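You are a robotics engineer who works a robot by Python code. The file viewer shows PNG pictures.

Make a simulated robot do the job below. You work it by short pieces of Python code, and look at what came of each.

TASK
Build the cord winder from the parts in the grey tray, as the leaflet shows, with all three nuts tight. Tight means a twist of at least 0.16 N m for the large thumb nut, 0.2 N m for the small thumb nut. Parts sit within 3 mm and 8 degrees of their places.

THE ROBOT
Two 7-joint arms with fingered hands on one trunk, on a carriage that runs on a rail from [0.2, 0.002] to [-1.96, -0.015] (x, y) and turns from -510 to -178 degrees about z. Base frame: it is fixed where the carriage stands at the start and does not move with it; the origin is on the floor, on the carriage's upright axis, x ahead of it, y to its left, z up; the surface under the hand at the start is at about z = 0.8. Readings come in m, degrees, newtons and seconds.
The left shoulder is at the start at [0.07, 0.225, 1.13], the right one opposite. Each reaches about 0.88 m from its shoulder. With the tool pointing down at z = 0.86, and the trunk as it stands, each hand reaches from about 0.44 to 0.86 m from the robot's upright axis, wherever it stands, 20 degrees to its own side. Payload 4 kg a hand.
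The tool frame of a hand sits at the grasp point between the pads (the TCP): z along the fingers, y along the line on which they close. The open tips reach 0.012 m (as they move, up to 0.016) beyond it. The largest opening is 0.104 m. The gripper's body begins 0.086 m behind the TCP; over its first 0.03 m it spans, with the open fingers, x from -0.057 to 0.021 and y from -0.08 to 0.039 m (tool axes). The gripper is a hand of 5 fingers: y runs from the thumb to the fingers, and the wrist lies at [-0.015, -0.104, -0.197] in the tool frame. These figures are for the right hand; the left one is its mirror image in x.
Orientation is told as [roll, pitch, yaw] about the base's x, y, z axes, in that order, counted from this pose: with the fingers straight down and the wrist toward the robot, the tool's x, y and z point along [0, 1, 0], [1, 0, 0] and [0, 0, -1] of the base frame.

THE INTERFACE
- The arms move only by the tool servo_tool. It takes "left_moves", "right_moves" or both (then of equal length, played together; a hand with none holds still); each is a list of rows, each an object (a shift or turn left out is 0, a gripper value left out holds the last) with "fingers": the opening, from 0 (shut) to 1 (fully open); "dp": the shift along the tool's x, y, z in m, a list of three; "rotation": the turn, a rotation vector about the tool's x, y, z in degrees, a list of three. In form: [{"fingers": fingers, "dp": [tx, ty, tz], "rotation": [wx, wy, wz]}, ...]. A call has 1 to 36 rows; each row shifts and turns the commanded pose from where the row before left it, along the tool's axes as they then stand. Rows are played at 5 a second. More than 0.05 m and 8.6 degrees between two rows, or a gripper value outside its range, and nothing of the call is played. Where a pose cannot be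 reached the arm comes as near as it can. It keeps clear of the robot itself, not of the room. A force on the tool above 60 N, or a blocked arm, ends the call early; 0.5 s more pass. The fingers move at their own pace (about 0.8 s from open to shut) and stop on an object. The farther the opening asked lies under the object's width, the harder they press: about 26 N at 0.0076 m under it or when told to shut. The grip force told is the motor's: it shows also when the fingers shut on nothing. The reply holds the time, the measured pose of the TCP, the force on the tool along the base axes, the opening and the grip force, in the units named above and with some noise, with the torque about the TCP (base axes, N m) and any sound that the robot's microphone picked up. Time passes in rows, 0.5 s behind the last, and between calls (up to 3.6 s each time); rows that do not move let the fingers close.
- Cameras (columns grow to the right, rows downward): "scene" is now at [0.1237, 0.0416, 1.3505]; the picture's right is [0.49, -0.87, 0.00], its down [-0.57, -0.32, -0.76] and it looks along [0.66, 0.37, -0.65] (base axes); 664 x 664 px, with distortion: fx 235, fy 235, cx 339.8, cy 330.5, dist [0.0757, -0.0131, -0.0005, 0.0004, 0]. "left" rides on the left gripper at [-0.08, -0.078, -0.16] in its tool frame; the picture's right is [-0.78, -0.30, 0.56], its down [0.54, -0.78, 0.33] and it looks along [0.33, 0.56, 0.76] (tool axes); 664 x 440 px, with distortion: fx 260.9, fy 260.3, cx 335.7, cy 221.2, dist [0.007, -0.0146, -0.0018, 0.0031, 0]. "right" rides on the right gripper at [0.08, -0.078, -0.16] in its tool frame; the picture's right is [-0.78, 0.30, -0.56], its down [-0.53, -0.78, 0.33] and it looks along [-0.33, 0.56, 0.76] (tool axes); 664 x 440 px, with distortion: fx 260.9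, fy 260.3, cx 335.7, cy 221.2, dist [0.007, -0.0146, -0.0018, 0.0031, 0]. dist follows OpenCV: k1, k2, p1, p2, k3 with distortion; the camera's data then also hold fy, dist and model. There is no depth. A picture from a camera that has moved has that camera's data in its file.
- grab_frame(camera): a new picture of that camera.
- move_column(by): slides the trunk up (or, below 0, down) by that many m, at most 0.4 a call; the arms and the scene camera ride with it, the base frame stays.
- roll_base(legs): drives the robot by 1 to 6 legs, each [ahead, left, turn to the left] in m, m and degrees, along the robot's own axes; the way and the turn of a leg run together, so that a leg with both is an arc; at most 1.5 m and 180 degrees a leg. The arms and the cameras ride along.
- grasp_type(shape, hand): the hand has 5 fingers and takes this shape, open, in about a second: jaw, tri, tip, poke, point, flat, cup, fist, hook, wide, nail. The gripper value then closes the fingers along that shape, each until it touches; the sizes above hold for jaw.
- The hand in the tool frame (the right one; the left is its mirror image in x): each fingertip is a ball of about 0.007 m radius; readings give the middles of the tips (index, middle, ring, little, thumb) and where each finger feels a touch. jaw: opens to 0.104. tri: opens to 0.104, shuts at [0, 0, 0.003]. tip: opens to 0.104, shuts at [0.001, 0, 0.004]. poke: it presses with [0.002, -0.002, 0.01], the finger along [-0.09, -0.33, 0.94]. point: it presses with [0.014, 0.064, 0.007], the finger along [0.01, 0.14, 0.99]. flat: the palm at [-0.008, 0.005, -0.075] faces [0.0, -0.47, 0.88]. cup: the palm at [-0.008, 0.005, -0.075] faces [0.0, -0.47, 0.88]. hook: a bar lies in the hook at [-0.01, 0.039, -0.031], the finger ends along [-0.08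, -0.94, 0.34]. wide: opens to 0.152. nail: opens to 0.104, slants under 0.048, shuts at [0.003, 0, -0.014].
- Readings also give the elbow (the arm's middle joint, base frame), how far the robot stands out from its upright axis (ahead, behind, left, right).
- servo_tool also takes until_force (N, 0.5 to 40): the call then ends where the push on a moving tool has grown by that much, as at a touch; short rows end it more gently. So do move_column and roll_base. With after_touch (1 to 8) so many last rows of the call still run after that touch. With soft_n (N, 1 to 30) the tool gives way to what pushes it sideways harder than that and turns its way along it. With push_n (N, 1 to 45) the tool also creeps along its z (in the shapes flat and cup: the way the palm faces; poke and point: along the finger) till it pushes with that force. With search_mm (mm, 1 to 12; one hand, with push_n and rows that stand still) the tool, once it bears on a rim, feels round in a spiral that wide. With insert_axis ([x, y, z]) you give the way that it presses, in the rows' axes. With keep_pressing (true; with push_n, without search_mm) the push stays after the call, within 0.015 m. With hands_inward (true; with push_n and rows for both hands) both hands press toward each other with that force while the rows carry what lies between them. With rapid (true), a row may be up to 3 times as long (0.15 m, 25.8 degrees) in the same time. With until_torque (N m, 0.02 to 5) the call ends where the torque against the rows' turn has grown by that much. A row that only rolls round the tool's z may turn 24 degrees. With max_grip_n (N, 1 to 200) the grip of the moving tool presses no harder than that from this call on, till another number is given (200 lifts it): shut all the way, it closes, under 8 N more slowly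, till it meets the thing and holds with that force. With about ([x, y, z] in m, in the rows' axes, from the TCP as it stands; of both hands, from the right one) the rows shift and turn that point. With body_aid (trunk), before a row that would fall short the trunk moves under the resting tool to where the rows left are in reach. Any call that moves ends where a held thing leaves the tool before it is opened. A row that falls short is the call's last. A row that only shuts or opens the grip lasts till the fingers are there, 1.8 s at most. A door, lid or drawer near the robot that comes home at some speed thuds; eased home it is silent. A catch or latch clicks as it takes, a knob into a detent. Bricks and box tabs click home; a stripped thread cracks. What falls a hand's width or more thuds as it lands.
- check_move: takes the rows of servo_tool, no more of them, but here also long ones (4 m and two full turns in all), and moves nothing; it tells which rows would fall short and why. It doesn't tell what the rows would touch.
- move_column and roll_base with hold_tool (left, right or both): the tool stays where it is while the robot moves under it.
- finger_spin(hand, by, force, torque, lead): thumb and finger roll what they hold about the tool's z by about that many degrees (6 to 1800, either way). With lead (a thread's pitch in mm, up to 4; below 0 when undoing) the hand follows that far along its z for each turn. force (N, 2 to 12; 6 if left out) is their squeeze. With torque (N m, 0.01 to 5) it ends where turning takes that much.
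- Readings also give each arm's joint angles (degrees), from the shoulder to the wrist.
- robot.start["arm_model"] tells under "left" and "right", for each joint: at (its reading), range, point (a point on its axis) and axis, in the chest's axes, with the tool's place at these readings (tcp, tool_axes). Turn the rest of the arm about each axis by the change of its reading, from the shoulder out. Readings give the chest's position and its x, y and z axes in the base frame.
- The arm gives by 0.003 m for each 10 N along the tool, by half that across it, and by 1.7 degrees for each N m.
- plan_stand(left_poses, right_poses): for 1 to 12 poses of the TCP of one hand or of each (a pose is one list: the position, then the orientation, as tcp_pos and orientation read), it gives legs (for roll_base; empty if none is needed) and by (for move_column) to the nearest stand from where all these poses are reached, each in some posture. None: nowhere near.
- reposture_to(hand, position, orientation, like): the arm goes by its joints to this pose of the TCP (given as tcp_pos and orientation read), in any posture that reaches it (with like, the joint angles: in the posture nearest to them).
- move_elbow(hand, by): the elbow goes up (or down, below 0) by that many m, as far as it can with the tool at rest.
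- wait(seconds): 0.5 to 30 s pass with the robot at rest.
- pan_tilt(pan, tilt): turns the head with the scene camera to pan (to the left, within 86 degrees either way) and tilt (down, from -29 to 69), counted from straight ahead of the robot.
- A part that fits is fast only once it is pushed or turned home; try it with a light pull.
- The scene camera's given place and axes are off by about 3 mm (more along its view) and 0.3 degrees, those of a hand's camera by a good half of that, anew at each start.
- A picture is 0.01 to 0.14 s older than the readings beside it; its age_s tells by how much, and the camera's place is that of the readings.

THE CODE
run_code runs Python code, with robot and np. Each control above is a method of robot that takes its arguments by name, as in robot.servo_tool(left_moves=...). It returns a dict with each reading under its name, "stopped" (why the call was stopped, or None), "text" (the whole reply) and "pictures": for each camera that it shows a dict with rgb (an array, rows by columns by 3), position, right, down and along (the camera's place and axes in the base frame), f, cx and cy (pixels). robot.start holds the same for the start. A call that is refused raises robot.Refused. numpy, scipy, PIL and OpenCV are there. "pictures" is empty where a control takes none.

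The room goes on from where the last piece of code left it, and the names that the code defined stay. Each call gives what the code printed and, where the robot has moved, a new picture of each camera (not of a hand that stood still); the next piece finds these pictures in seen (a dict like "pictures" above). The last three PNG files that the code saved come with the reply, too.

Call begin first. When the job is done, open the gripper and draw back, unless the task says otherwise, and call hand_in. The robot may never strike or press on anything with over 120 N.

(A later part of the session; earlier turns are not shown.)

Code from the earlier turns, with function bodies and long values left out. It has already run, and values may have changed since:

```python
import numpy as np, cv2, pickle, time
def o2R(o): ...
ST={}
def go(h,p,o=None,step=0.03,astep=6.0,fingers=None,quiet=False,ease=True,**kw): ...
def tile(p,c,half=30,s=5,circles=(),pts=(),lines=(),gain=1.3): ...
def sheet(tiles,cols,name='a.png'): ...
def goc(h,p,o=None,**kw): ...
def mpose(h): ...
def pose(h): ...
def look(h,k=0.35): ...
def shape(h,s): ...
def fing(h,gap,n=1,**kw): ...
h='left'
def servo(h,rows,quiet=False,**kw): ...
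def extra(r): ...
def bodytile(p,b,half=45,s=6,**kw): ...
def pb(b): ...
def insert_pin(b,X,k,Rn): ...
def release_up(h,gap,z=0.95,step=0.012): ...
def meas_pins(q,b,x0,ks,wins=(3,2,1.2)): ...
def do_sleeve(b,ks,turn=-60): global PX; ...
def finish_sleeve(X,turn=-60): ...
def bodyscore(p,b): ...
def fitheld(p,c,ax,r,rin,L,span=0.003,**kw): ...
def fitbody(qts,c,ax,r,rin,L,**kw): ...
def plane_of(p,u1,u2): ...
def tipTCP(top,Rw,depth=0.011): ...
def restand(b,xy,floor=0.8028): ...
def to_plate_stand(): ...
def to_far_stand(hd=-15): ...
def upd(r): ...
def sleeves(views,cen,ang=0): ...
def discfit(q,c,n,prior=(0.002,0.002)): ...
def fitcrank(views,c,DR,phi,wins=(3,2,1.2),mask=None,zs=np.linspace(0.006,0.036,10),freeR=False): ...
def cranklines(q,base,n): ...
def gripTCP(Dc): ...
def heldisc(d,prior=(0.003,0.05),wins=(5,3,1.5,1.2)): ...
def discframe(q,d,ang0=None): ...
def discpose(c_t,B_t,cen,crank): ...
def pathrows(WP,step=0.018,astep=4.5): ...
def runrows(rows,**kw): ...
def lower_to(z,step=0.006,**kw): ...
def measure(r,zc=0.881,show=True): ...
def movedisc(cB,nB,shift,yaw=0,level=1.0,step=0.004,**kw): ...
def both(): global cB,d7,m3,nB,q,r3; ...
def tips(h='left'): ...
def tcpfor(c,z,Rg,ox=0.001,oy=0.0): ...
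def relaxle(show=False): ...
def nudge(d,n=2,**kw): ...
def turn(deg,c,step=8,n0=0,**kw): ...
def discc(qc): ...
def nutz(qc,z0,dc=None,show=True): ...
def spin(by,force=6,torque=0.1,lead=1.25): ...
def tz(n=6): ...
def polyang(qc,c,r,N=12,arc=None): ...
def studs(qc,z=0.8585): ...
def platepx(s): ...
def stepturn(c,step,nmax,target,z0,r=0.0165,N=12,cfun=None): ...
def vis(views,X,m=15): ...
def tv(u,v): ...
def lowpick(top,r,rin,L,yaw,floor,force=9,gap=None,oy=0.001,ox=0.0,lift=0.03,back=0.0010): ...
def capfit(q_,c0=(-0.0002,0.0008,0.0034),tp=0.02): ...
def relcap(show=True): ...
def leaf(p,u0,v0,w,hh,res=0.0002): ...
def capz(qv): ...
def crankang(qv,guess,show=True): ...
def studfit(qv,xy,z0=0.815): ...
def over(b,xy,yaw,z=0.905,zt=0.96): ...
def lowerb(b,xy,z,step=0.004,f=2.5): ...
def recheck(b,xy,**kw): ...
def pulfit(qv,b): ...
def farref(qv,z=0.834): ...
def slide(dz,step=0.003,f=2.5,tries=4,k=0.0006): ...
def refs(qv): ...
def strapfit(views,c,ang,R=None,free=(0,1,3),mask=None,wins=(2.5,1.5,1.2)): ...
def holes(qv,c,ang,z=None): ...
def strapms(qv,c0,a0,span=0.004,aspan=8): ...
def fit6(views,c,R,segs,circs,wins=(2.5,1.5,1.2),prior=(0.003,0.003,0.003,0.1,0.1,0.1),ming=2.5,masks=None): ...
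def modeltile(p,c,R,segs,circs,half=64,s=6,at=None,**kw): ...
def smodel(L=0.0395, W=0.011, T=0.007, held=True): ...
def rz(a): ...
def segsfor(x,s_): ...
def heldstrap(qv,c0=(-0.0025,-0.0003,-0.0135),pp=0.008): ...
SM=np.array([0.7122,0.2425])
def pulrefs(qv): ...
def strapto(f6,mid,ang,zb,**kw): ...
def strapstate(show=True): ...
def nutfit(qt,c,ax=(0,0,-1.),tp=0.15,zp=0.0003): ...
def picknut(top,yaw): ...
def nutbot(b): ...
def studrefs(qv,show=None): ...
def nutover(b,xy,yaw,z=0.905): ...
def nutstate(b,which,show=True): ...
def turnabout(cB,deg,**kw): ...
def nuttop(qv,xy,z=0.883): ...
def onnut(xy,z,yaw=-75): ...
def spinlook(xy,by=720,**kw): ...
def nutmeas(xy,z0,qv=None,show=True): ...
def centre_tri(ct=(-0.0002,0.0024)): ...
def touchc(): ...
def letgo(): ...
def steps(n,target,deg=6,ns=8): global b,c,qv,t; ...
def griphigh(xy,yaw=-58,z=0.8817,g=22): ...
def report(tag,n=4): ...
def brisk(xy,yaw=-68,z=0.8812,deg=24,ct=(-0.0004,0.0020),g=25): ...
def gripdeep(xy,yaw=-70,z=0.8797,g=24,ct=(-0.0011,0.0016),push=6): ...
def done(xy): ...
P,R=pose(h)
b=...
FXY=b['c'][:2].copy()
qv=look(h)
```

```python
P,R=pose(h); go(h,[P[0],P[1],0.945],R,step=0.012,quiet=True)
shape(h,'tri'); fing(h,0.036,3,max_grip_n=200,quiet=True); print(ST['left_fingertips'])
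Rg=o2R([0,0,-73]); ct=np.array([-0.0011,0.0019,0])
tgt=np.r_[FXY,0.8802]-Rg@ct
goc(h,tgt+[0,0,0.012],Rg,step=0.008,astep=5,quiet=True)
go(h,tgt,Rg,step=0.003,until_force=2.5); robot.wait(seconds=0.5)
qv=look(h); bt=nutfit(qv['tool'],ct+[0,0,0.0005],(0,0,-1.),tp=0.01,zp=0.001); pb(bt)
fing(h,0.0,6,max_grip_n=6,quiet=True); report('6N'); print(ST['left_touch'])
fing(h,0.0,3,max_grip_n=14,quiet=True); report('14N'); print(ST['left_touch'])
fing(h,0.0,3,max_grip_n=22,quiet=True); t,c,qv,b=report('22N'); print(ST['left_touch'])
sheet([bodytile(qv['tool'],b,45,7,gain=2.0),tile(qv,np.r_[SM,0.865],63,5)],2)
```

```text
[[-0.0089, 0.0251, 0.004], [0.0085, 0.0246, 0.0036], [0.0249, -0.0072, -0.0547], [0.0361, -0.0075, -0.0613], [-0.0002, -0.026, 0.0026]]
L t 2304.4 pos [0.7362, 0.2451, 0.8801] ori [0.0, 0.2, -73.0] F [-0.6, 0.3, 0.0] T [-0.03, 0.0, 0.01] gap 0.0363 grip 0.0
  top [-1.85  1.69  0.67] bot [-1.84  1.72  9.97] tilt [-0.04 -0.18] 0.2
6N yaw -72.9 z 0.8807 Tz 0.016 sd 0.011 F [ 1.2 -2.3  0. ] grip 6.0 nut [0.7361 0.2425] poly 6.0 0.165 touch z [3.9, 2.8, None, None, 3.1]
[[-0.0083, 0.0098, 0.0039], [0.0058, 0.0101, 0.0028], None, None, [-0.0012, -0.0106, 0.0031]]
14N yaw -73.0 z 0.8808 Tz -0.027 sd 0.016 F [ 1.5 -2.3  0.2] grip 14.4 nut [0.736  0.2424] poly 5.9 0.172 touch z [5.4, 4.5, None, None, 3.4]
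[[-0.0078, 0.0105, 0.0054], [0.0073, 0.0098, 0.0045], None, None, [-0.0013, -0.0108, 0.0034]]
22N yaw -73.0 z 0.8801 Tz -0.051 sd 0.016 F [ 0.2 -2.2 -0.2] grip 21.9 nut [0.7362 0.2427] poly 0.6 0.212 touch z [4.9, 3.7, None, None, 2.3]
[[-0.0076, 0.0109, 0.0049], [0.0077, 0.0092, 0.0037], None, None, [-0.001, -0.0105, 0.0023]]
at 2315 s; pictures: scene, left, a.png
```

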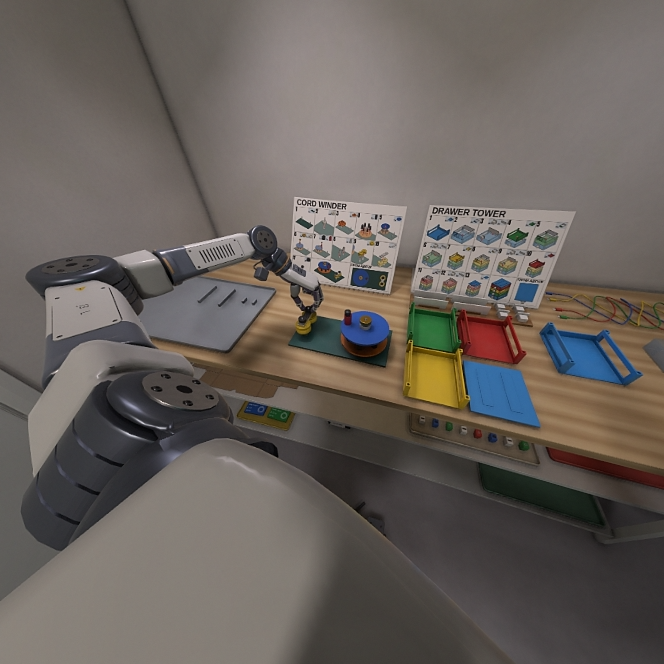

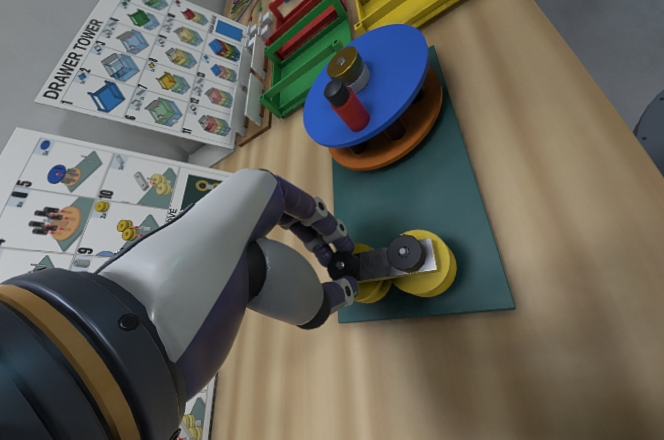

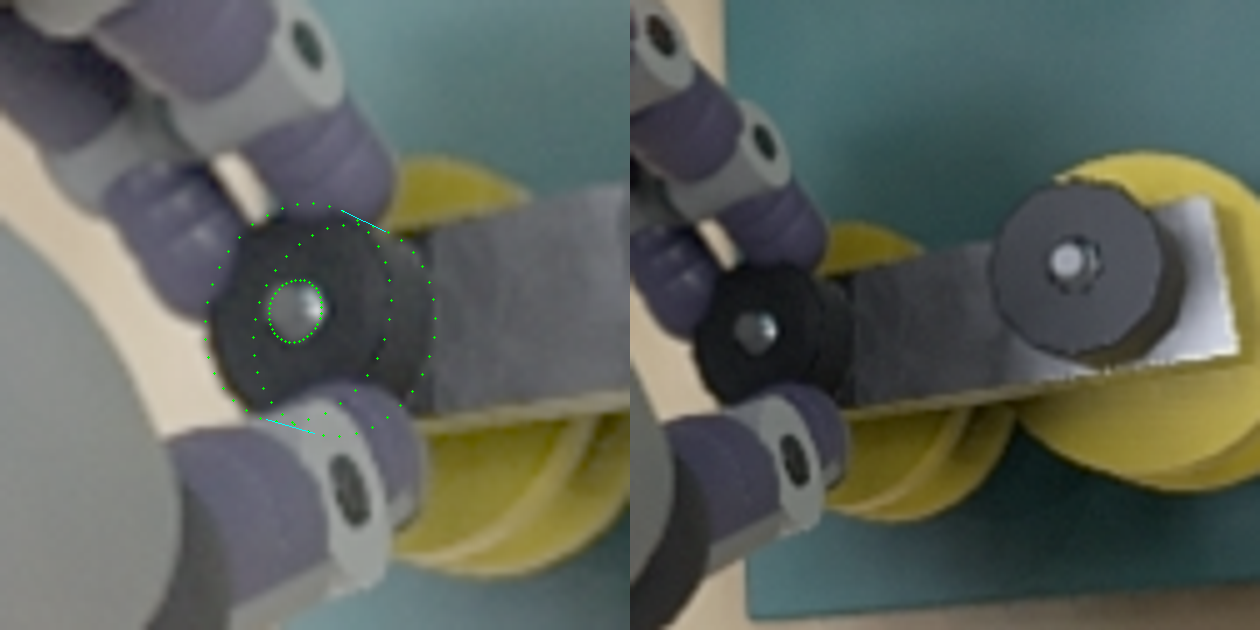

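```python
nudge([0.0001,-0.0011,0.0]); report('eased',3)
servo(h,[{}]*5,push_n=6,quiet=True); report('push',3)
for i in range(6):
    r=servo(h,[{'rotation':[0,0,2.0]}]*3,about=[0.0003,0.0012,0.0035],quiet=True); extra(r)
    print('   first T',r['left_ft_torque'][2],end=' ')
    t,c,qv,b=report(i,4)
    F=np.array(ST['left_mean force'])
    if t>0.265 or np.hypot(*F[:2])>4.5: break
print(ST['left_touch'])
sheet([bodytile(qv['tool'],b,45,7,gain=2.0),tile(qv,np.r_[SM,0.865],63,5)],2)
```

```text
nudge [0.0001, -0.0011, 0.0] pos [0.7373, 0.2438, 0.8803] Fm [0.08, 0.42, 1.41] None
eased yaw -73.0 z 0.8805 Tz -0.058 sd 0.021 F [0.2 0.9 1.7] grip 22.8 nut [0.7363 0.2418] poly 3.7 0.212 touch z [4.5, 2.5, None, None, 1.7]
push yaw -72.9 z 0.8806 Tz -0.075 sd 0.017 F [0.9 1.  5.1] grip 22.5 nut [0.7368 0.2422] poly 0.6 0.213 touch z [3.4, 2.2, None, None, 1.2]
   first T -0.04 0 yaw -78.9 z 0.8807 Tz -0.005 sd 0.027 F [-0.5  1.4  5.7] grip 22.2 nut [0.7363 0.2425] poly 6.8 0.154 touch z [3.7, 3.4, None, None, 2.2]
   first T 0.12 1 yaw -84.7 z 0.8809 Tz 0.142 sd 0.03 F [2.2 1.1 4.8] grip 22.3 nut [0.7366 0.2429] poly 6.8 0.184 touch z [3.7, 3.2, None, None, 2.3]
   first T 0.23 2 yaw -90.5 z 0.8805 Tz 0.201 sd 0.013 F [ 1.8 -1.4  3.5] grip 21.9 nut [0.7364 0.243 ] poly 8.8 0.145 touch z [4.4, 3.9, None, None, 2.8]
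   first T 0.24 3 yaw -96.5 z 0.8805 Tz 0.229 sd 0.014 F [ 0.9 -0.1  5.1] grip 21.7 nut [0.7365 0.2424] poly 5.7 0.222 touch z [3.7, 3.3, None, None, 1.7]
   first T 0.29 4 yaw -102.4 z 0.8803 Tz 0.282 sd 0.008 F [ 0.9 -0.4  5.3] grip 21.8 nut [0.7362 0.2426] poly 6.5 0.205 touch z [4.3, 2.5, None, None, 1.9]
[[-0.0061, 0.0113, 0.0043], [0.0054, 0.0079, 0.0025], None, None, [-0.0002, -0.0112, 0.0019]]
at 2335 s; pictures: scene, left, a.png
```

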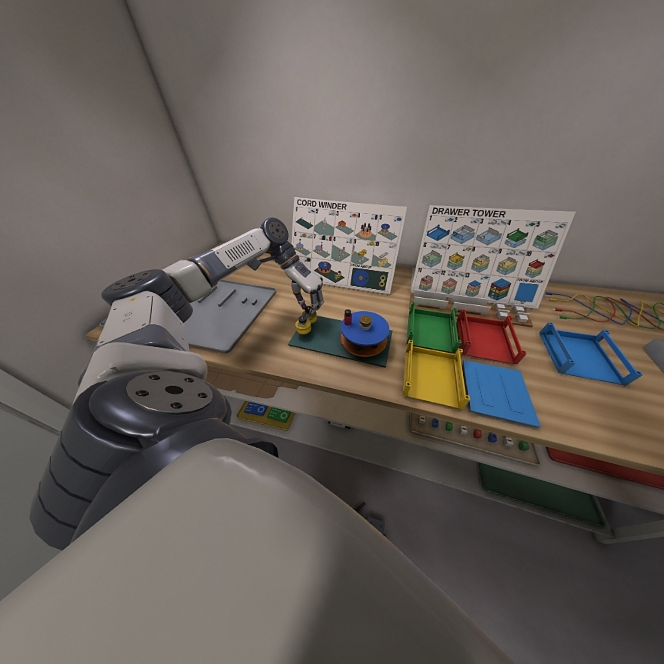

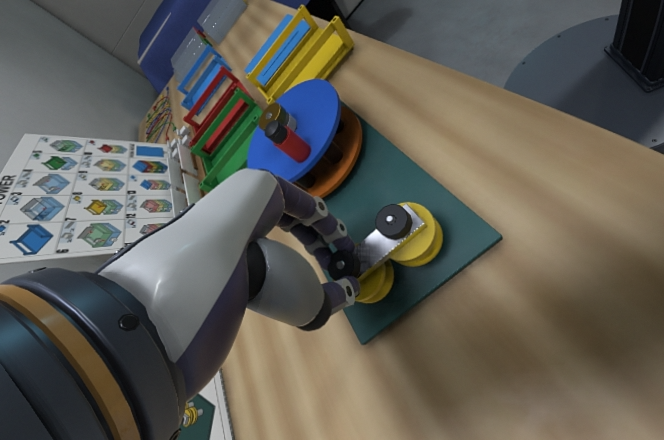

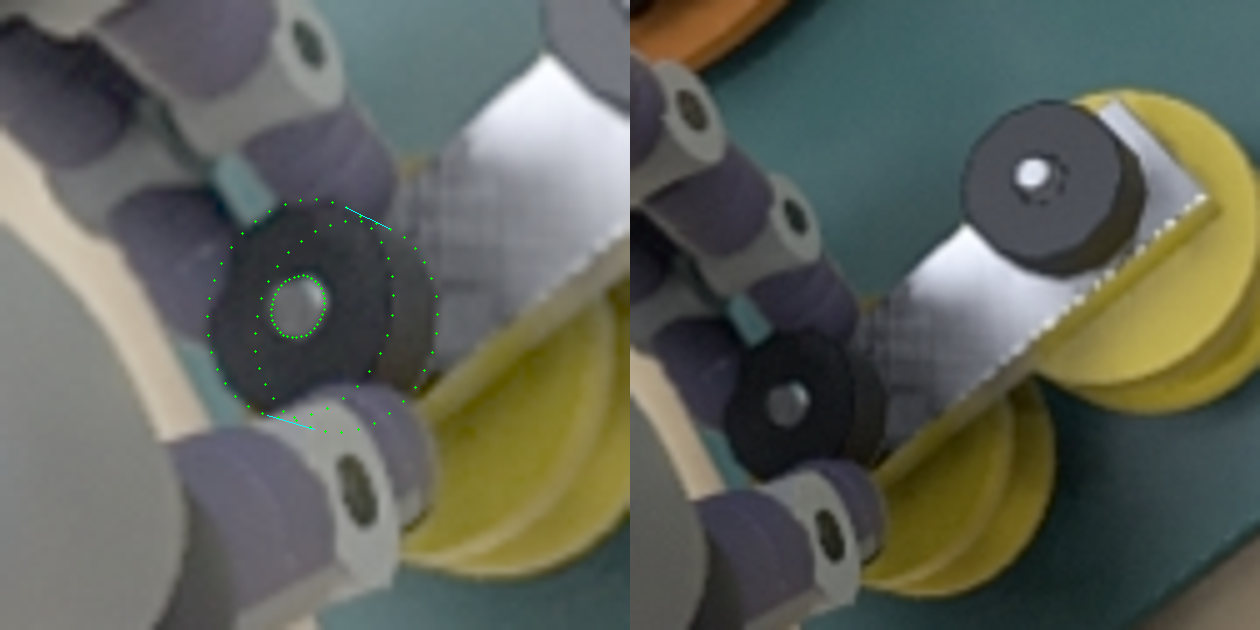

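```python
servo(h,[{'rotation':[0,0,-2.5]}]*3,about=[0.0003,0.0012,0.0035])
b=done(FXY)
```

```text
L t 2336.1 pos [0.7391, 0.2437, 0.8788] ori [0.3, -0.1, -95.1] F [-0.3, 2.4, 5.1] T [-0.07, 0.01, 0.2] gap 0.0133 grip 21.8
L t 2340.4 pos [0.7392, 0.2441, 0.8787] ori [0.1, 0.4, -89.3] F [-1.2, 0.2, -0.1] T [0.02, -0.02, 0.02] gap 0.0367 grip 0.0
   nut fit [0.7377 0.2421 0.8789] on-axis z 0.8797 poly (np.float64(4.8), np.float64(0.0117), 0.066)
   nut fit [0.7377 0.2421 0.8789] on-axis z 0.8797 poly (np.float64(4.6), np.float64(0.0117), 0.064)
disc [0.7079 0.0582 0.873 ] snap
at 2344 s; pictures: scene, left, a.png
```

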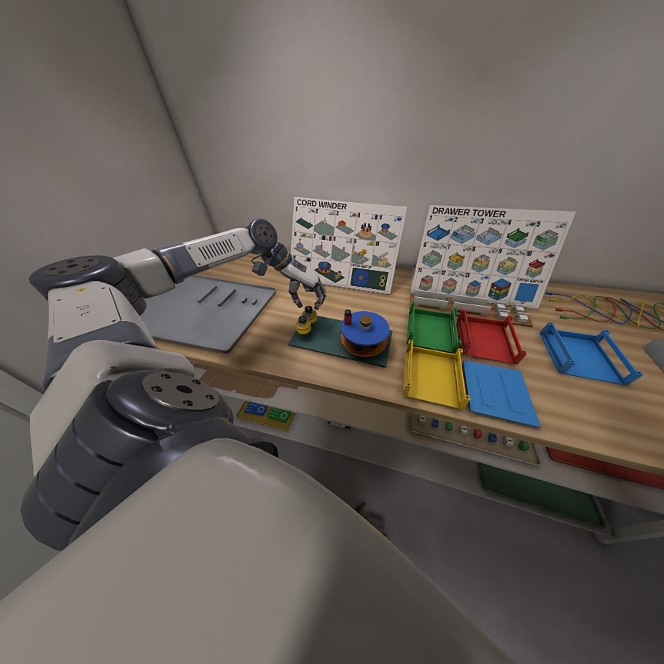

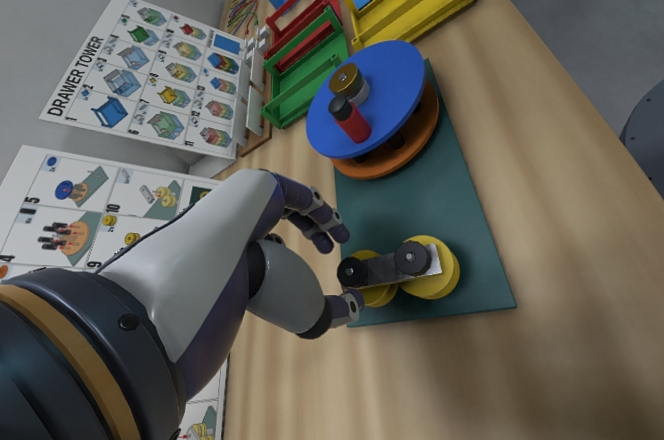

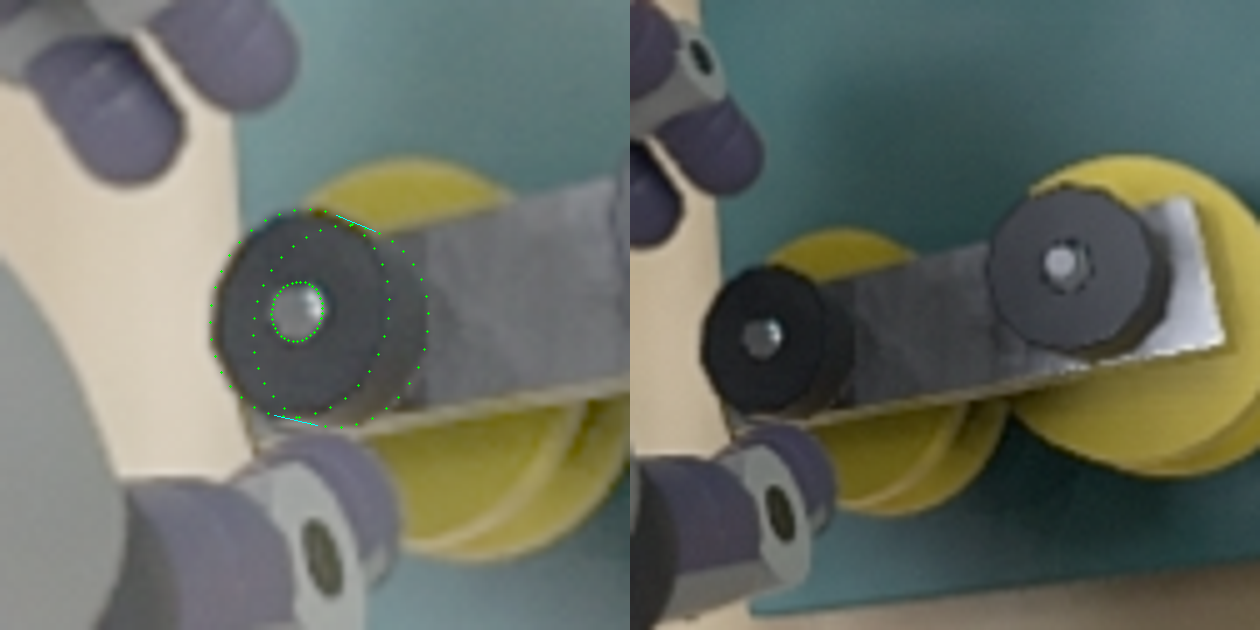

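```python
P,R=pose(h); go(h,[P[0],P[1],0.945],R,step=0.012,quiet=True)
goc(h,[0.6885,0.2437,0.945],o2R([0,0,-59]),step=0.015,quiet=True)
shape(h,'tri'); fing(h,0.036,3,max_grip_n=200,quiet=True)
goc(h,[0.6885,0.2437,0.898],o2R([0,0,-59]),step=0.01,quiet=True); robot.wait(seconds=0.5)
b,pa=nutmeas([0.6885,0.2437],0.879,show=False); NXY=b['c'][:2].copy()
Rg=o2R([0,0,-59]); ct=np.array([-0.0016,0.0010,0])
tgt=np.r_[NXY,0.8804]-Rg@ct
go(h,tgt,Rg,step=0.003,until_force=2.5); robot.wait(seconds=0.5)
qv=look(h); bt=nutfit(qv['tool'],ct+[0,0,0.0005],(0,0,-1.),tp=0.01,zp=0.001); pb(bt)
fing(h,0.0,6,max_grip_n=6,quiet=True); report('6N'); print(ST['left_touch'])
fing(h,0.0,3,max_grip_n=14,quiet=True); report('14N'); print(ST['left_touch'])
fing(h,0.0,3,max_grip_n=22,quiet=True); t,c,qv,b=report('22N'); print(ST['left_touch'])
sheet([bodytile(qv['tool'],b,45,7,gain=2.0),tile(qv,np.r_[SM,0.865],63,5)],2)
```

```text
nut fit [0.6888 0.2436 0.8787] on-axis z 0.8791 poly (np.float64(18.4), np.float64(0.0116), 0.064)
L t 2355.8 pos [0.6901, 0.2459, 0.8822] ori [-0.3, 0.2, -59.2] F [0.2, 0.1, -0.2] T [0.01, 0.01, -0.03] gap 0.0344 grip 0.0
  top [-2.24  0.02  0.62] bot [-2.19  0.16  9.92] tilt [-0.35 -0.86] 0.21
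6N yaw -59.2 z 0.8808 Tz 0.012 sd 0.015 F [-0.3  0.4 -0.1] grip 5.7 nut [0.6883 0.2436] poly 16.9 0.125 touch z [4.3, 3.3, None, None, 2.2]
[[-0.006, 0.0098, 0.0043], [0.0046, 0.01, 0.0033], None, None, [0.0001, -0.0111, 0.0022]]
14N yaw -59.1 z 0.8808 Tz 0.033 sd 0.024 F [-1.3  0.7  0.2] grip 14.4 nut [0.6884 0.2436] poly 16.5 0.169 touch z [4.2, 3.3, None, None, 3.0]
[[-0.0059, 0.0102, 0.0042], [0.0043, 0.0099, 0.0033], None, None, [-0.0002, -0.0106, 0.003]]
22N yaw -59.1 z 0.8808 Tz 0.092 sd 0.011 F [-0.9  1.1  0.1] grip 22.2 nut [0.6885 0.2436] poly 16.6 0.142 touch z [4.3, 2.9, None, None, 3.2]
[[-0.0075, 0.0098, 0.0043], [0.0056, 0.0105, 0.0029], None, None, [0.0011, -0.0107, 0.0032]]
at 2366 s; pictures: scene, left, a.png
```

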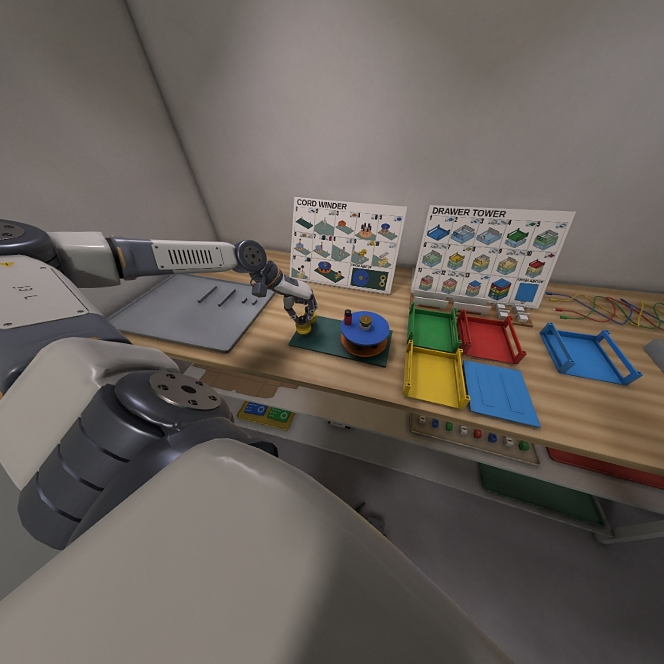

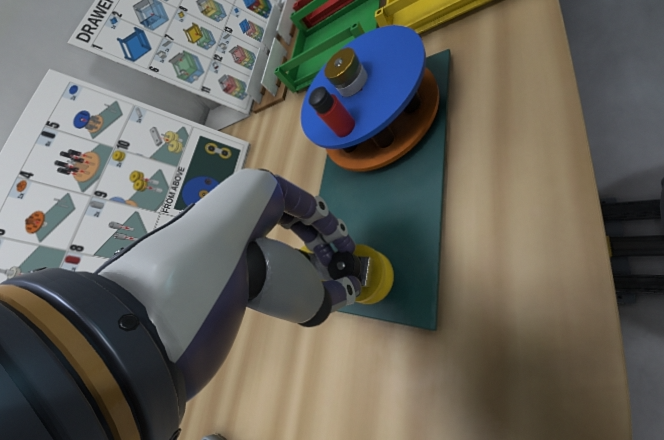

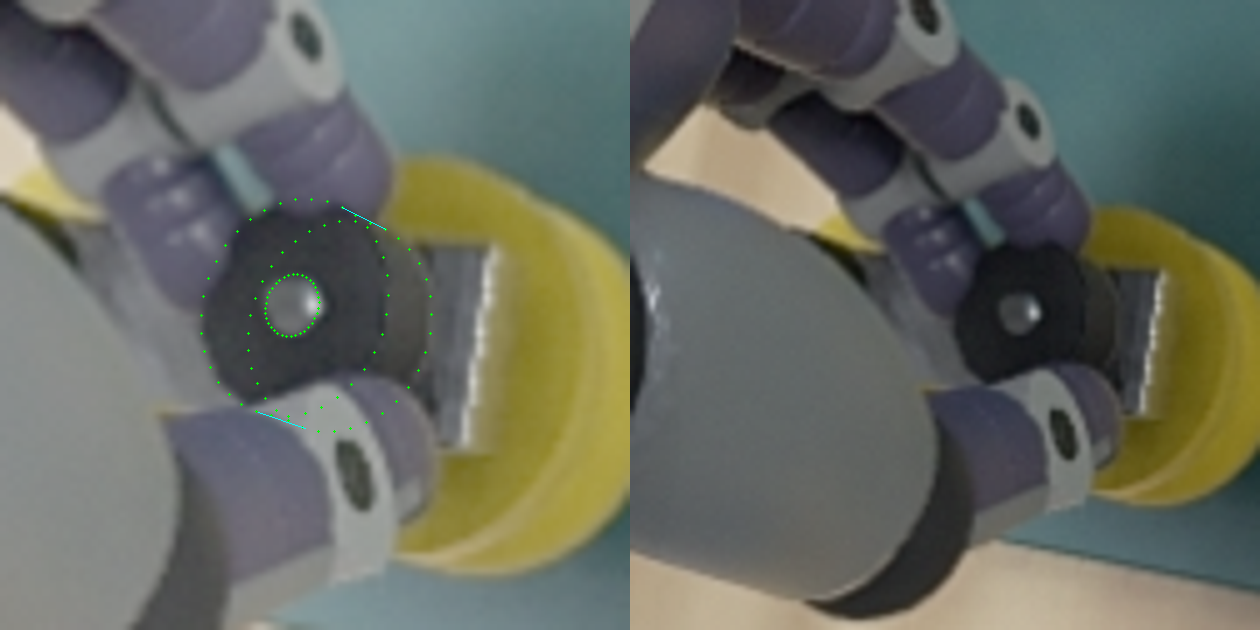

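```python
servo(h,[{}]*5,push_n=5,quiet=True); report('push',3)
for i in range(6):
    r=servo(h,[{'rotation':[0,0,2.0]}]*3,about=[0.0,0.0008,0.0035],quiet=True); extra(r)
    print('   first T',r['left_ft_torque'][2],end=' ')
    t,c,qv,b=report(i,4)
    F=np.array(ST['left_mean force'])
    if t>0.255 or np.hypot(*F[:2])>4.5: break
print(ST['left_touch'])
sheet([bodytile(qv['tool'],b,45,7,gain=2.0),tile(qv,np.r_[SM,0.865],63,5)],2)
```

```text
push yaw -58.9 z 0.8798 Tz 0.063 sd 0.017 F [-1.3  1.2  4.6] grip 22.2 nut [0.6869 0.2436] poly 23.5 0.205 touch z [3.6, 3.0, None, None, 3.2]
   first T 0.14 0 yaw -64.7 z 0.8798 Tz 0.141 sd 0.004 F [-1.9  2.9  4.8] grip 22.1 nut [0.687  0.2436] poly 19.1 0.119 touch z [3.4, 2.3, None, None, 2.3]
   first T 0.17 1 yaw -70.9 z 0.8803 Tz 0.074 sd 0.051 F [3.  0.9 3. ] grip 21.8 nut [0.6886 0.2431] poly 18.8 0.151 touch z [3.3, 2.2, None, None, 2.2]
   first T 0.08 2 yaw -76.4 z 0.8785 Tz 0.014 sd 0.096 F [9.4 3.7 2.4] grip 21.9 nut [0.6942 0.2435] poly 6.3 0.675 touch z [3.8, -0.5, None, None, 3.2]
[[-0.0131, 0.011, 0.0038], [0.0035, 0.002, -0.0005], None, None, [-0.0028, -0.009, 0.0032]]
at 2378 s; pictures: scene, left, a.png
```

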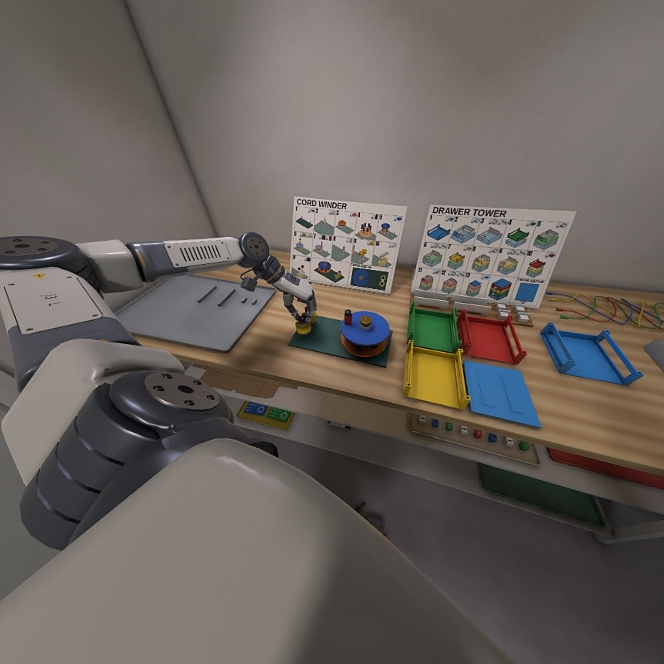

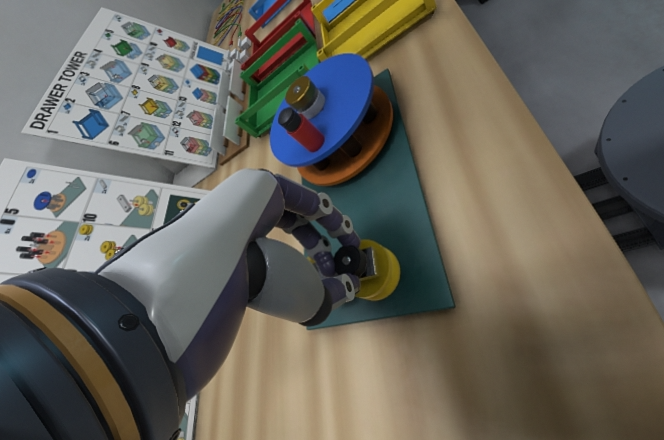

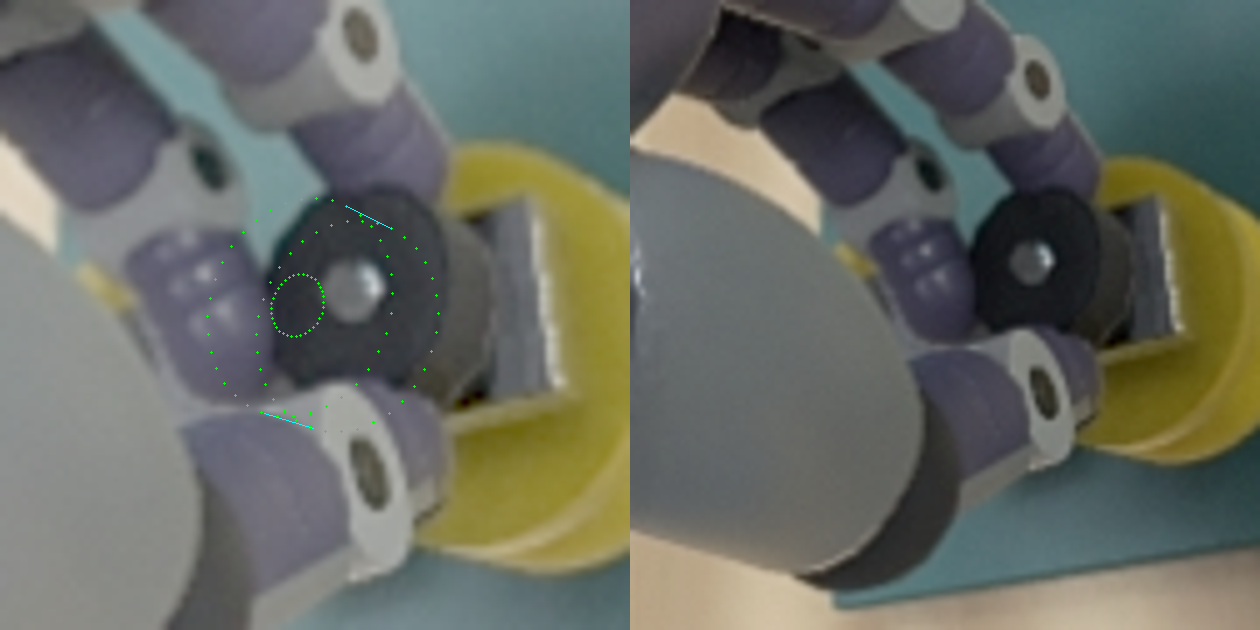

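```python
fing(h,0.0,2,max_grip_n=6,quiet=True)
fing(h,0.026,2,quiet=True); fing(h,0.040,2)
P,R=pose(h); go(h,[P[0],P[1],0.896],R,step=0.004,quiet=True)
goc(h,[0.6885,0.2436,0.897],o2R([0,0,-55]),step=0.005,astep=5)
robot.wait(seconds=0.5)
for k in range(2): b,pa=nutmeas([0.6885,0.2436],0.879)
NXY=b['c'][:2].copy()
qv=look(h); print(discc(qv),ST.get('heard'))
```

```text
L t 2382.4 pos [0.6936, 0.246, 0.88] ori [0.2, -0.3, -76.7] F [-0.4, -0.5, 0.3] T [0.0, 0.0, -0.03] gap 0.0386 grip 0.0
L t 2386.2 pos [0.6881, 0.2451, 0.8966] ori [-0.1, 0.3, -55.0] F [0.1, -0.1, 0.1] T [0.0, 0.01, 0.02] gap 0.0387 grip 0.1
   nut fit [0.6878 0.2436 0.8784] on-axis z 0.8773 poly (np.float64(19.4), np.float64(0.0116), 0.088)
   nut fit [0.6878 0.2436 0.8785] on-axis z 0.8774 poly (np.float64(20.7), np.float64(0.0116), 0.111)
[0.7073 0.0581 0.8716] snap
at 2387 s; pictures: scene, left, a.png
```

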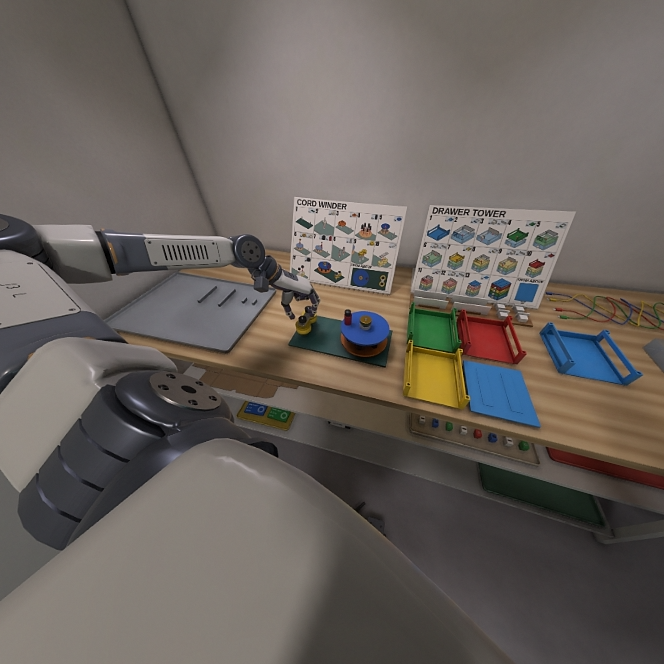

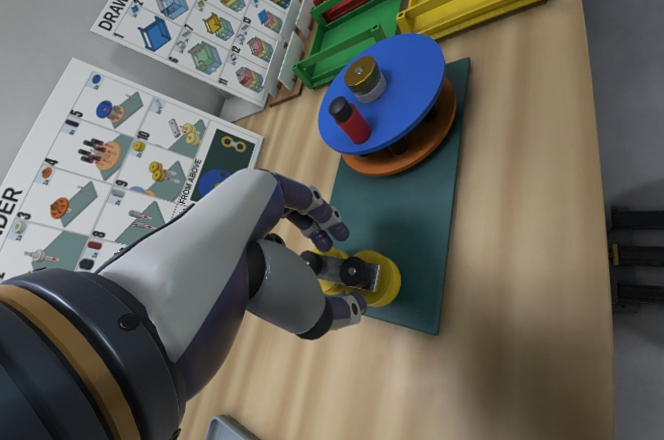

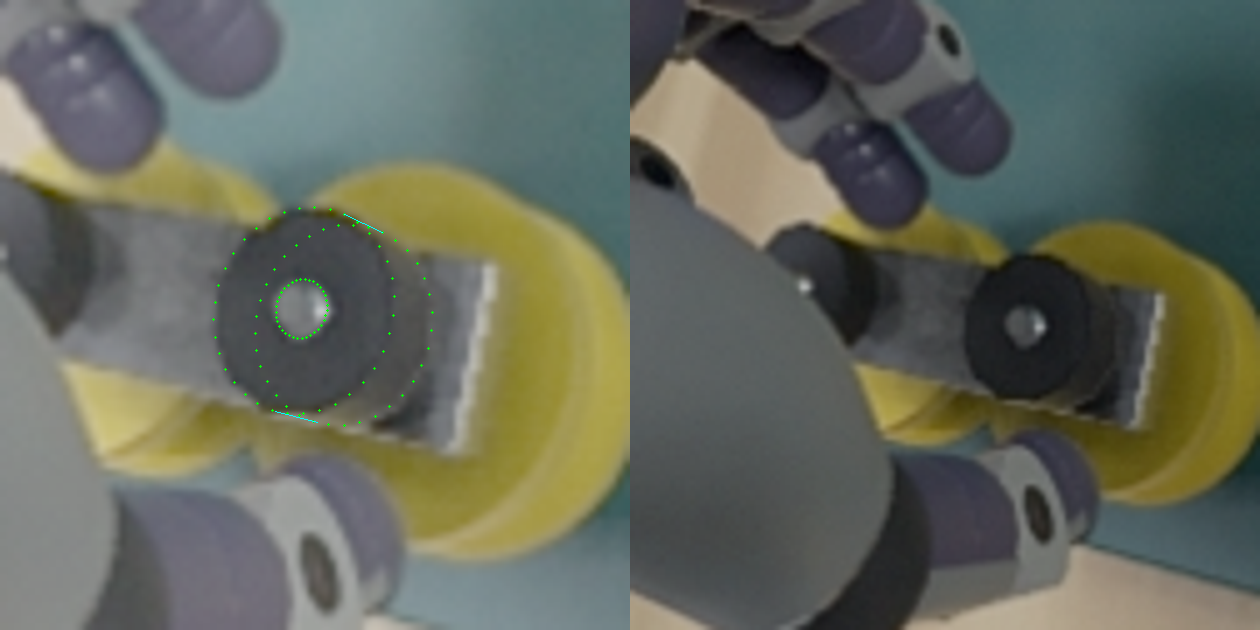

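```python
P,R=pose(h); go(h,[P[0],P[1],0.945],R,step=0.012,quiet=True)
goc(h,[0.688,0.2436,0.945],o2R([0,0,-82]),step=0.015,quiet=True)
shape(h,'tri'); fing(h,0.036,3,max_grip_n=200,quiet=True)
goc(h,[0.688,0.2436,0.896],o2R([0,0,-82]),step=0.01,quiet=True); robot.wait(seconds=0.5)
b,pa=nutmeas([0.688,0.2436],0.879,show=False); NXY=b['c'][:2].copy()
Rg=o2R([0,0,-82]); ct=np.array([-0.0008,0.0013,0])
tgt=np.r_[NXY,0.8803]-Rg@ct
go(h,tgt,Rg,step=0.003,until_force=2.5); robot.wait(seconds=0.5)
qv=look(h); bt=nutfit(qv['tool'],ct+[0,0,0.0005],(0,0,-1.),tp=0.01,zp=0.001); pb(bt)
fing(h,0.0,6,max_grip_n=6,quiet=True); report('6N',2)
fing(h,0.0,3,max_grip_n=14,quiet=True)
fing(h,0.0,3,max_grip_n=21,quiet=True); t,c,qv,b=report('21N',3); print(ST['left_touch'])
servo(h,[{}]*5,push_n=4,quiet=True); report('push',2)
for i in range(6):
    r=servo(h,[{'rotation':[0,0,2.0]}]*3,about=[0.0003,0.0010,0.0035],quiet=True); extra(r)
    print('   first T',r['left_ft_torque'][2],end=' ')
    t,c,qv,b=report(i,4)
    F=np.array(ST['left_mean force'])
    if t>0.255 or np.hypot(*F[:2])>4.0: break
print(ST['left_touch'])
sheet([bodytile(qv['tool'],b,45,7,gain=2.0),tile(qv,np.r_[SM,0.865],63,5)],2)
```

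```text
nut fit [0.6878 0.2433 0.8791] on-axis z 0.8791 poly (np.float64(18.8), np.float64(0.0116), 0.052)
L t 2398.2 pos [0.6879, 0.2457, 0.8801] ori [0.1, 0.0, -82.0] F [0.4, 0.4, 0.3] T [-0.03, 0.04, -0.01] gap 0.035 grip 0.0
  top [-1.53  1.68  0.56] bot [-1.49  1.8   9.86] tilt [-0.23 -0.78] 0.17
6N yaw -82.1 z 0.8801 Tz -0.015 sd 0.015 F [ 0.4 -0.9  0.2] grip 5.7 nut [0.6876 0.2435] poly 18.5 0.096 touch z [5.3, 3.7, None, None, 2.8]
21N yaw -82.0 z 0.8798 Tz 0.011 sd 0.005 F [ 2.6  0.3 -0.1] grip 21.1 nut [0.6869 0.2433] poly 18.8 0.174 touch z [3.5, 4.0, None, None, 2.8]
[[-0.0078, 0.0108, 0.0035], [0.0061, 0.0091, 0.004], None, None, [-0.0009, -0.0103, 0.0028]]
push yaw -81.9 z 0.8792 Tz 0.012 sd 0.005 F [2.7 0.3 4.5] grip 21.2 nut [0.6881 0.2429] poly 20.6 0.183 touch z [3.5, 4.2, None, None, 3.0]
   first T 0.01 0 yaw -87.9 z 0.8789 Tz 0.04 sd 0.022 F [4.2 0.7 5. ] grip 21.1 nut [0.6883 0.2432] poly 17.4 0.198 touch z [4.3, 4.1, None, None, 2.9]
[[-0.0067, 0.0108, 0.0043], [0.0052, 0.0088, 0.0041], None, None, [-0.0011, -0.0114, 0.0029]]
at 2411 s; pictures: scene, left, a.png
```

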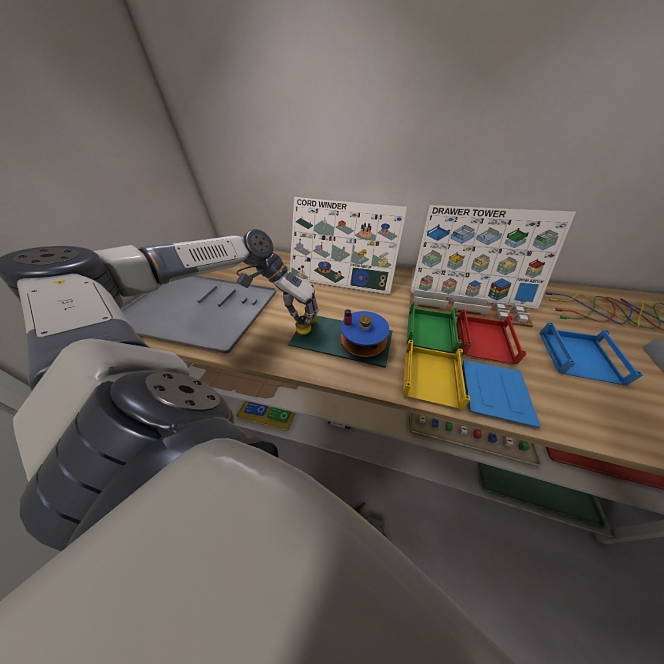

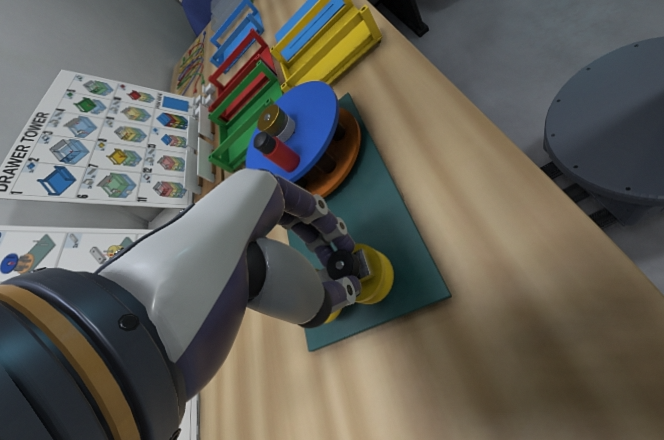

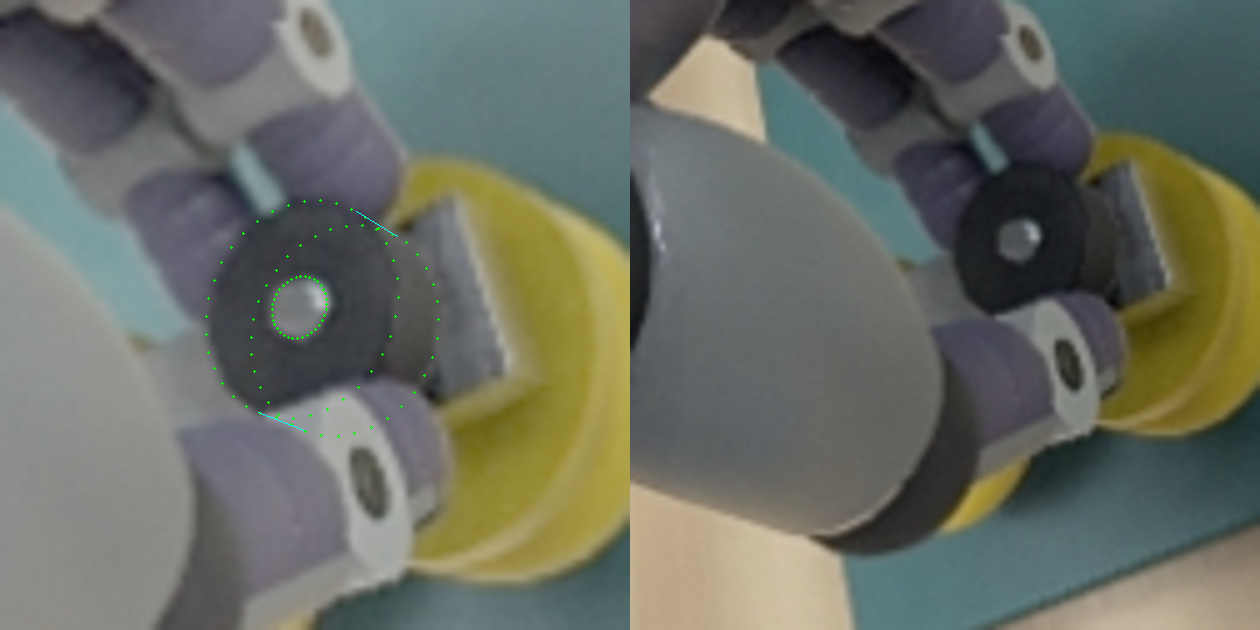

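```python
for i in range(5):
    r=servo(h,[{'rotation':[0,0,2.0],'dp':[0,0,-0.00008]}]*3,about=[0.0003,0.0010,0.0035],quiet=True); extra(r)
    print('   first T',r['left_ft_torque'][2],end=' ')
    t,c,qv,b=report(i,4)
    F=np.array(ST['left_mean force'])
    if t>0.25 or np.hypot(*F[:2])>6.0: break
print(ST['left_touch'])
if t>0.2: print(tz(8))
sheet([bodytile(qv['tool'],b,45,7,gain=2.0),tile(qv,np.r_[SM,0.865],63,5)],2)
```

```text
first T 0.1 0 yaw -93.9 z 0.879 Tz 0.088 sd 0.015 F [3.6 2.1 5.6] grip 21.1 nut [0.6886 0.2435] poly 21.2 0.171 touch z [4.2, 5.1, None, None, 3.3]
   first T 0.22 1 yaw -99.6 z 0.8798 Tz 0.227 sd 0.032 F [2.4 1.2 3.7] grip 21.1 nut [0.6883 0.2426] poly 12.5 0.179 touch z [4.0, 4.3, None, None, 3.2]
   first T 0.32 2 yaw -105.3 z 0.8792 Tz 0.274 sd 0.018 F [3.  0.9 3.8] grip 21.3 nut [0.6879 0.2429] poly 18.6 0.14 touch z [4.4, 3.9, None, None, 3.0]
[[-0.0067, 0.0117, 0.0044], [0.0071, 0.0092, 0.0039], None, None, [0.0004, -0.0107, 0.003]]
(array([-0.05  , -0.0587,  0.3325]), np.float64(0.025860201081971502), array([3.4187, 0.15  , 3.6412]))
at 2424 s; pictures: scene, left, a.png
```

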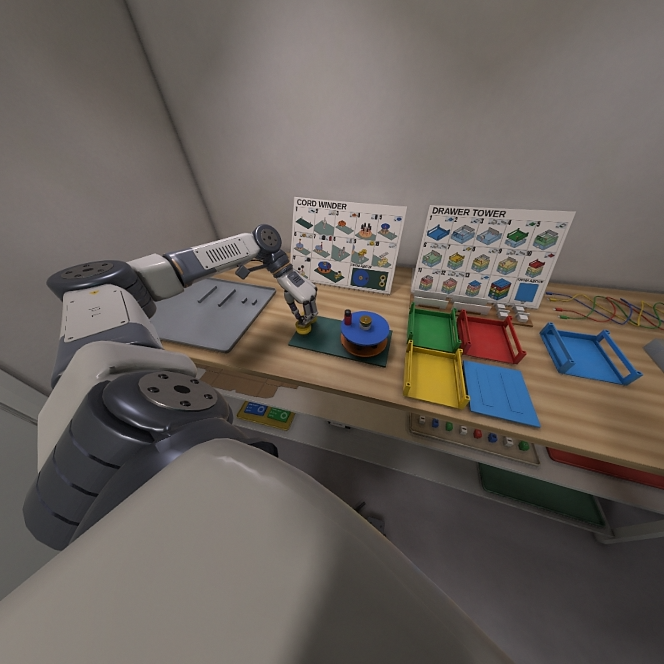

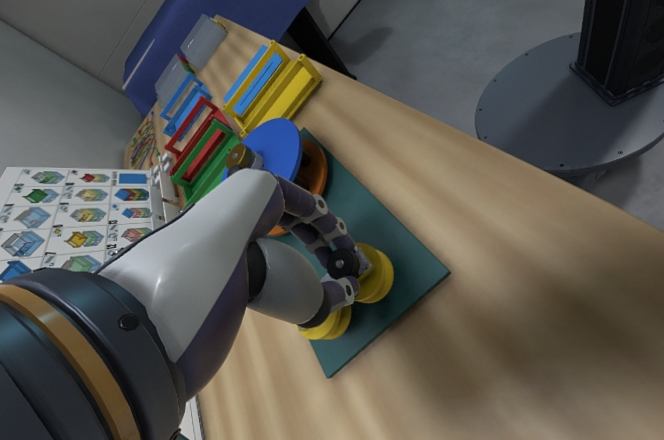

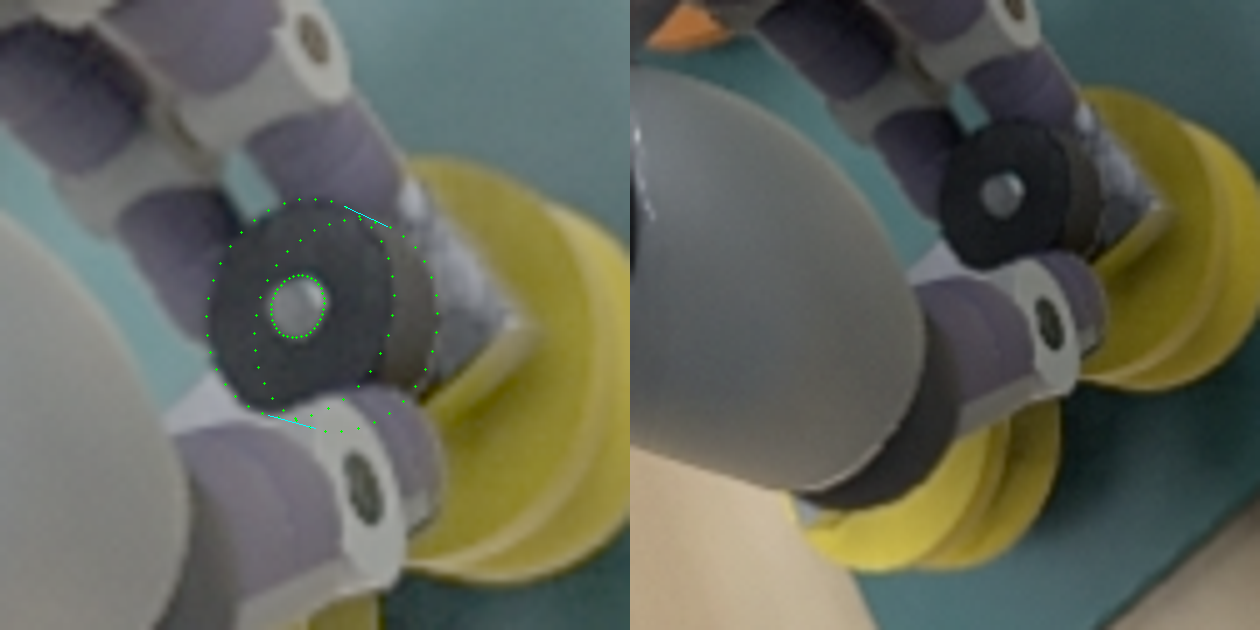

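```python
servo(h,[{'rotation':[0,0,-2.0]}]*3,about=[0.0003,0.0010,0.0035])
b=done(NXY)
P,R=pose(h); go(h,[P[0],P[1],0.965],R,step=0.012,quiet=True)
goc(h,[0.70,0.21,0.975],o2R([0,0,-55]),step=0.015); robot.wait(seconds=0.5)
qv=look(h); a,cc,dc=crankang(qv,88)
pf,pn=studrefs(qv)
sm=(np.r_[NXY,0]+np.r_[FXY,0])/2; d=sm-dc; print('plate axis',np.degrees(np.arctan2(d[1],d[0])), ST.get('heard'))
```

```text
L t 2424.8 pos [0.6901, 0.2446, 0.8778] ori [0.2, 0.1, -99.5] F [1.4, 0.5, 3.8] T [-0.1, -0.09, 0.25] gap 0.0128 grip 20.7
L t 2429.8 pos [0.69, 0.2454, 0.8778] ori [0.0, 0.0, -93.9] F [-0.1, -0.4, -0.3] T [0.02, 0.0, -0.01] gap 0.0374 grip 0.1
   nut fit [0.6889 0.2427 0.8791] on-axis z 0.8809 poly (np.float64(18.4), np.float64(0.0116), 0.11)
   nut fit [0.6888 0.2427 0.8791] on-axis z 0.8809 poly (np.float64(18.2), np.float64(0.0116), 0.1)
disc [0.7084 0.0574 0.8734] snap
L t 2438.2 pos [0.7003, 0.209, 0.9745] ori [-0.3, 0.4, -55.1] F [-0.4, -0.4, -0.5] T [0.0, 0.01, 0.03] gap 0.0374 grip 0.1
crank 87.6 r 51.3 [0.7101 0.1092 0.8723] 0.07 disc [0.708  0.058  0.8723]
  pulleys far [0.7382 0.2421 0.856 ] (0.08, 44) near [0.6889 0.244  0.856 ] (0.11, 85)
plate axis 88.6391756850449 snap
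at 2439 s; pictures: scene, left, a.png
```

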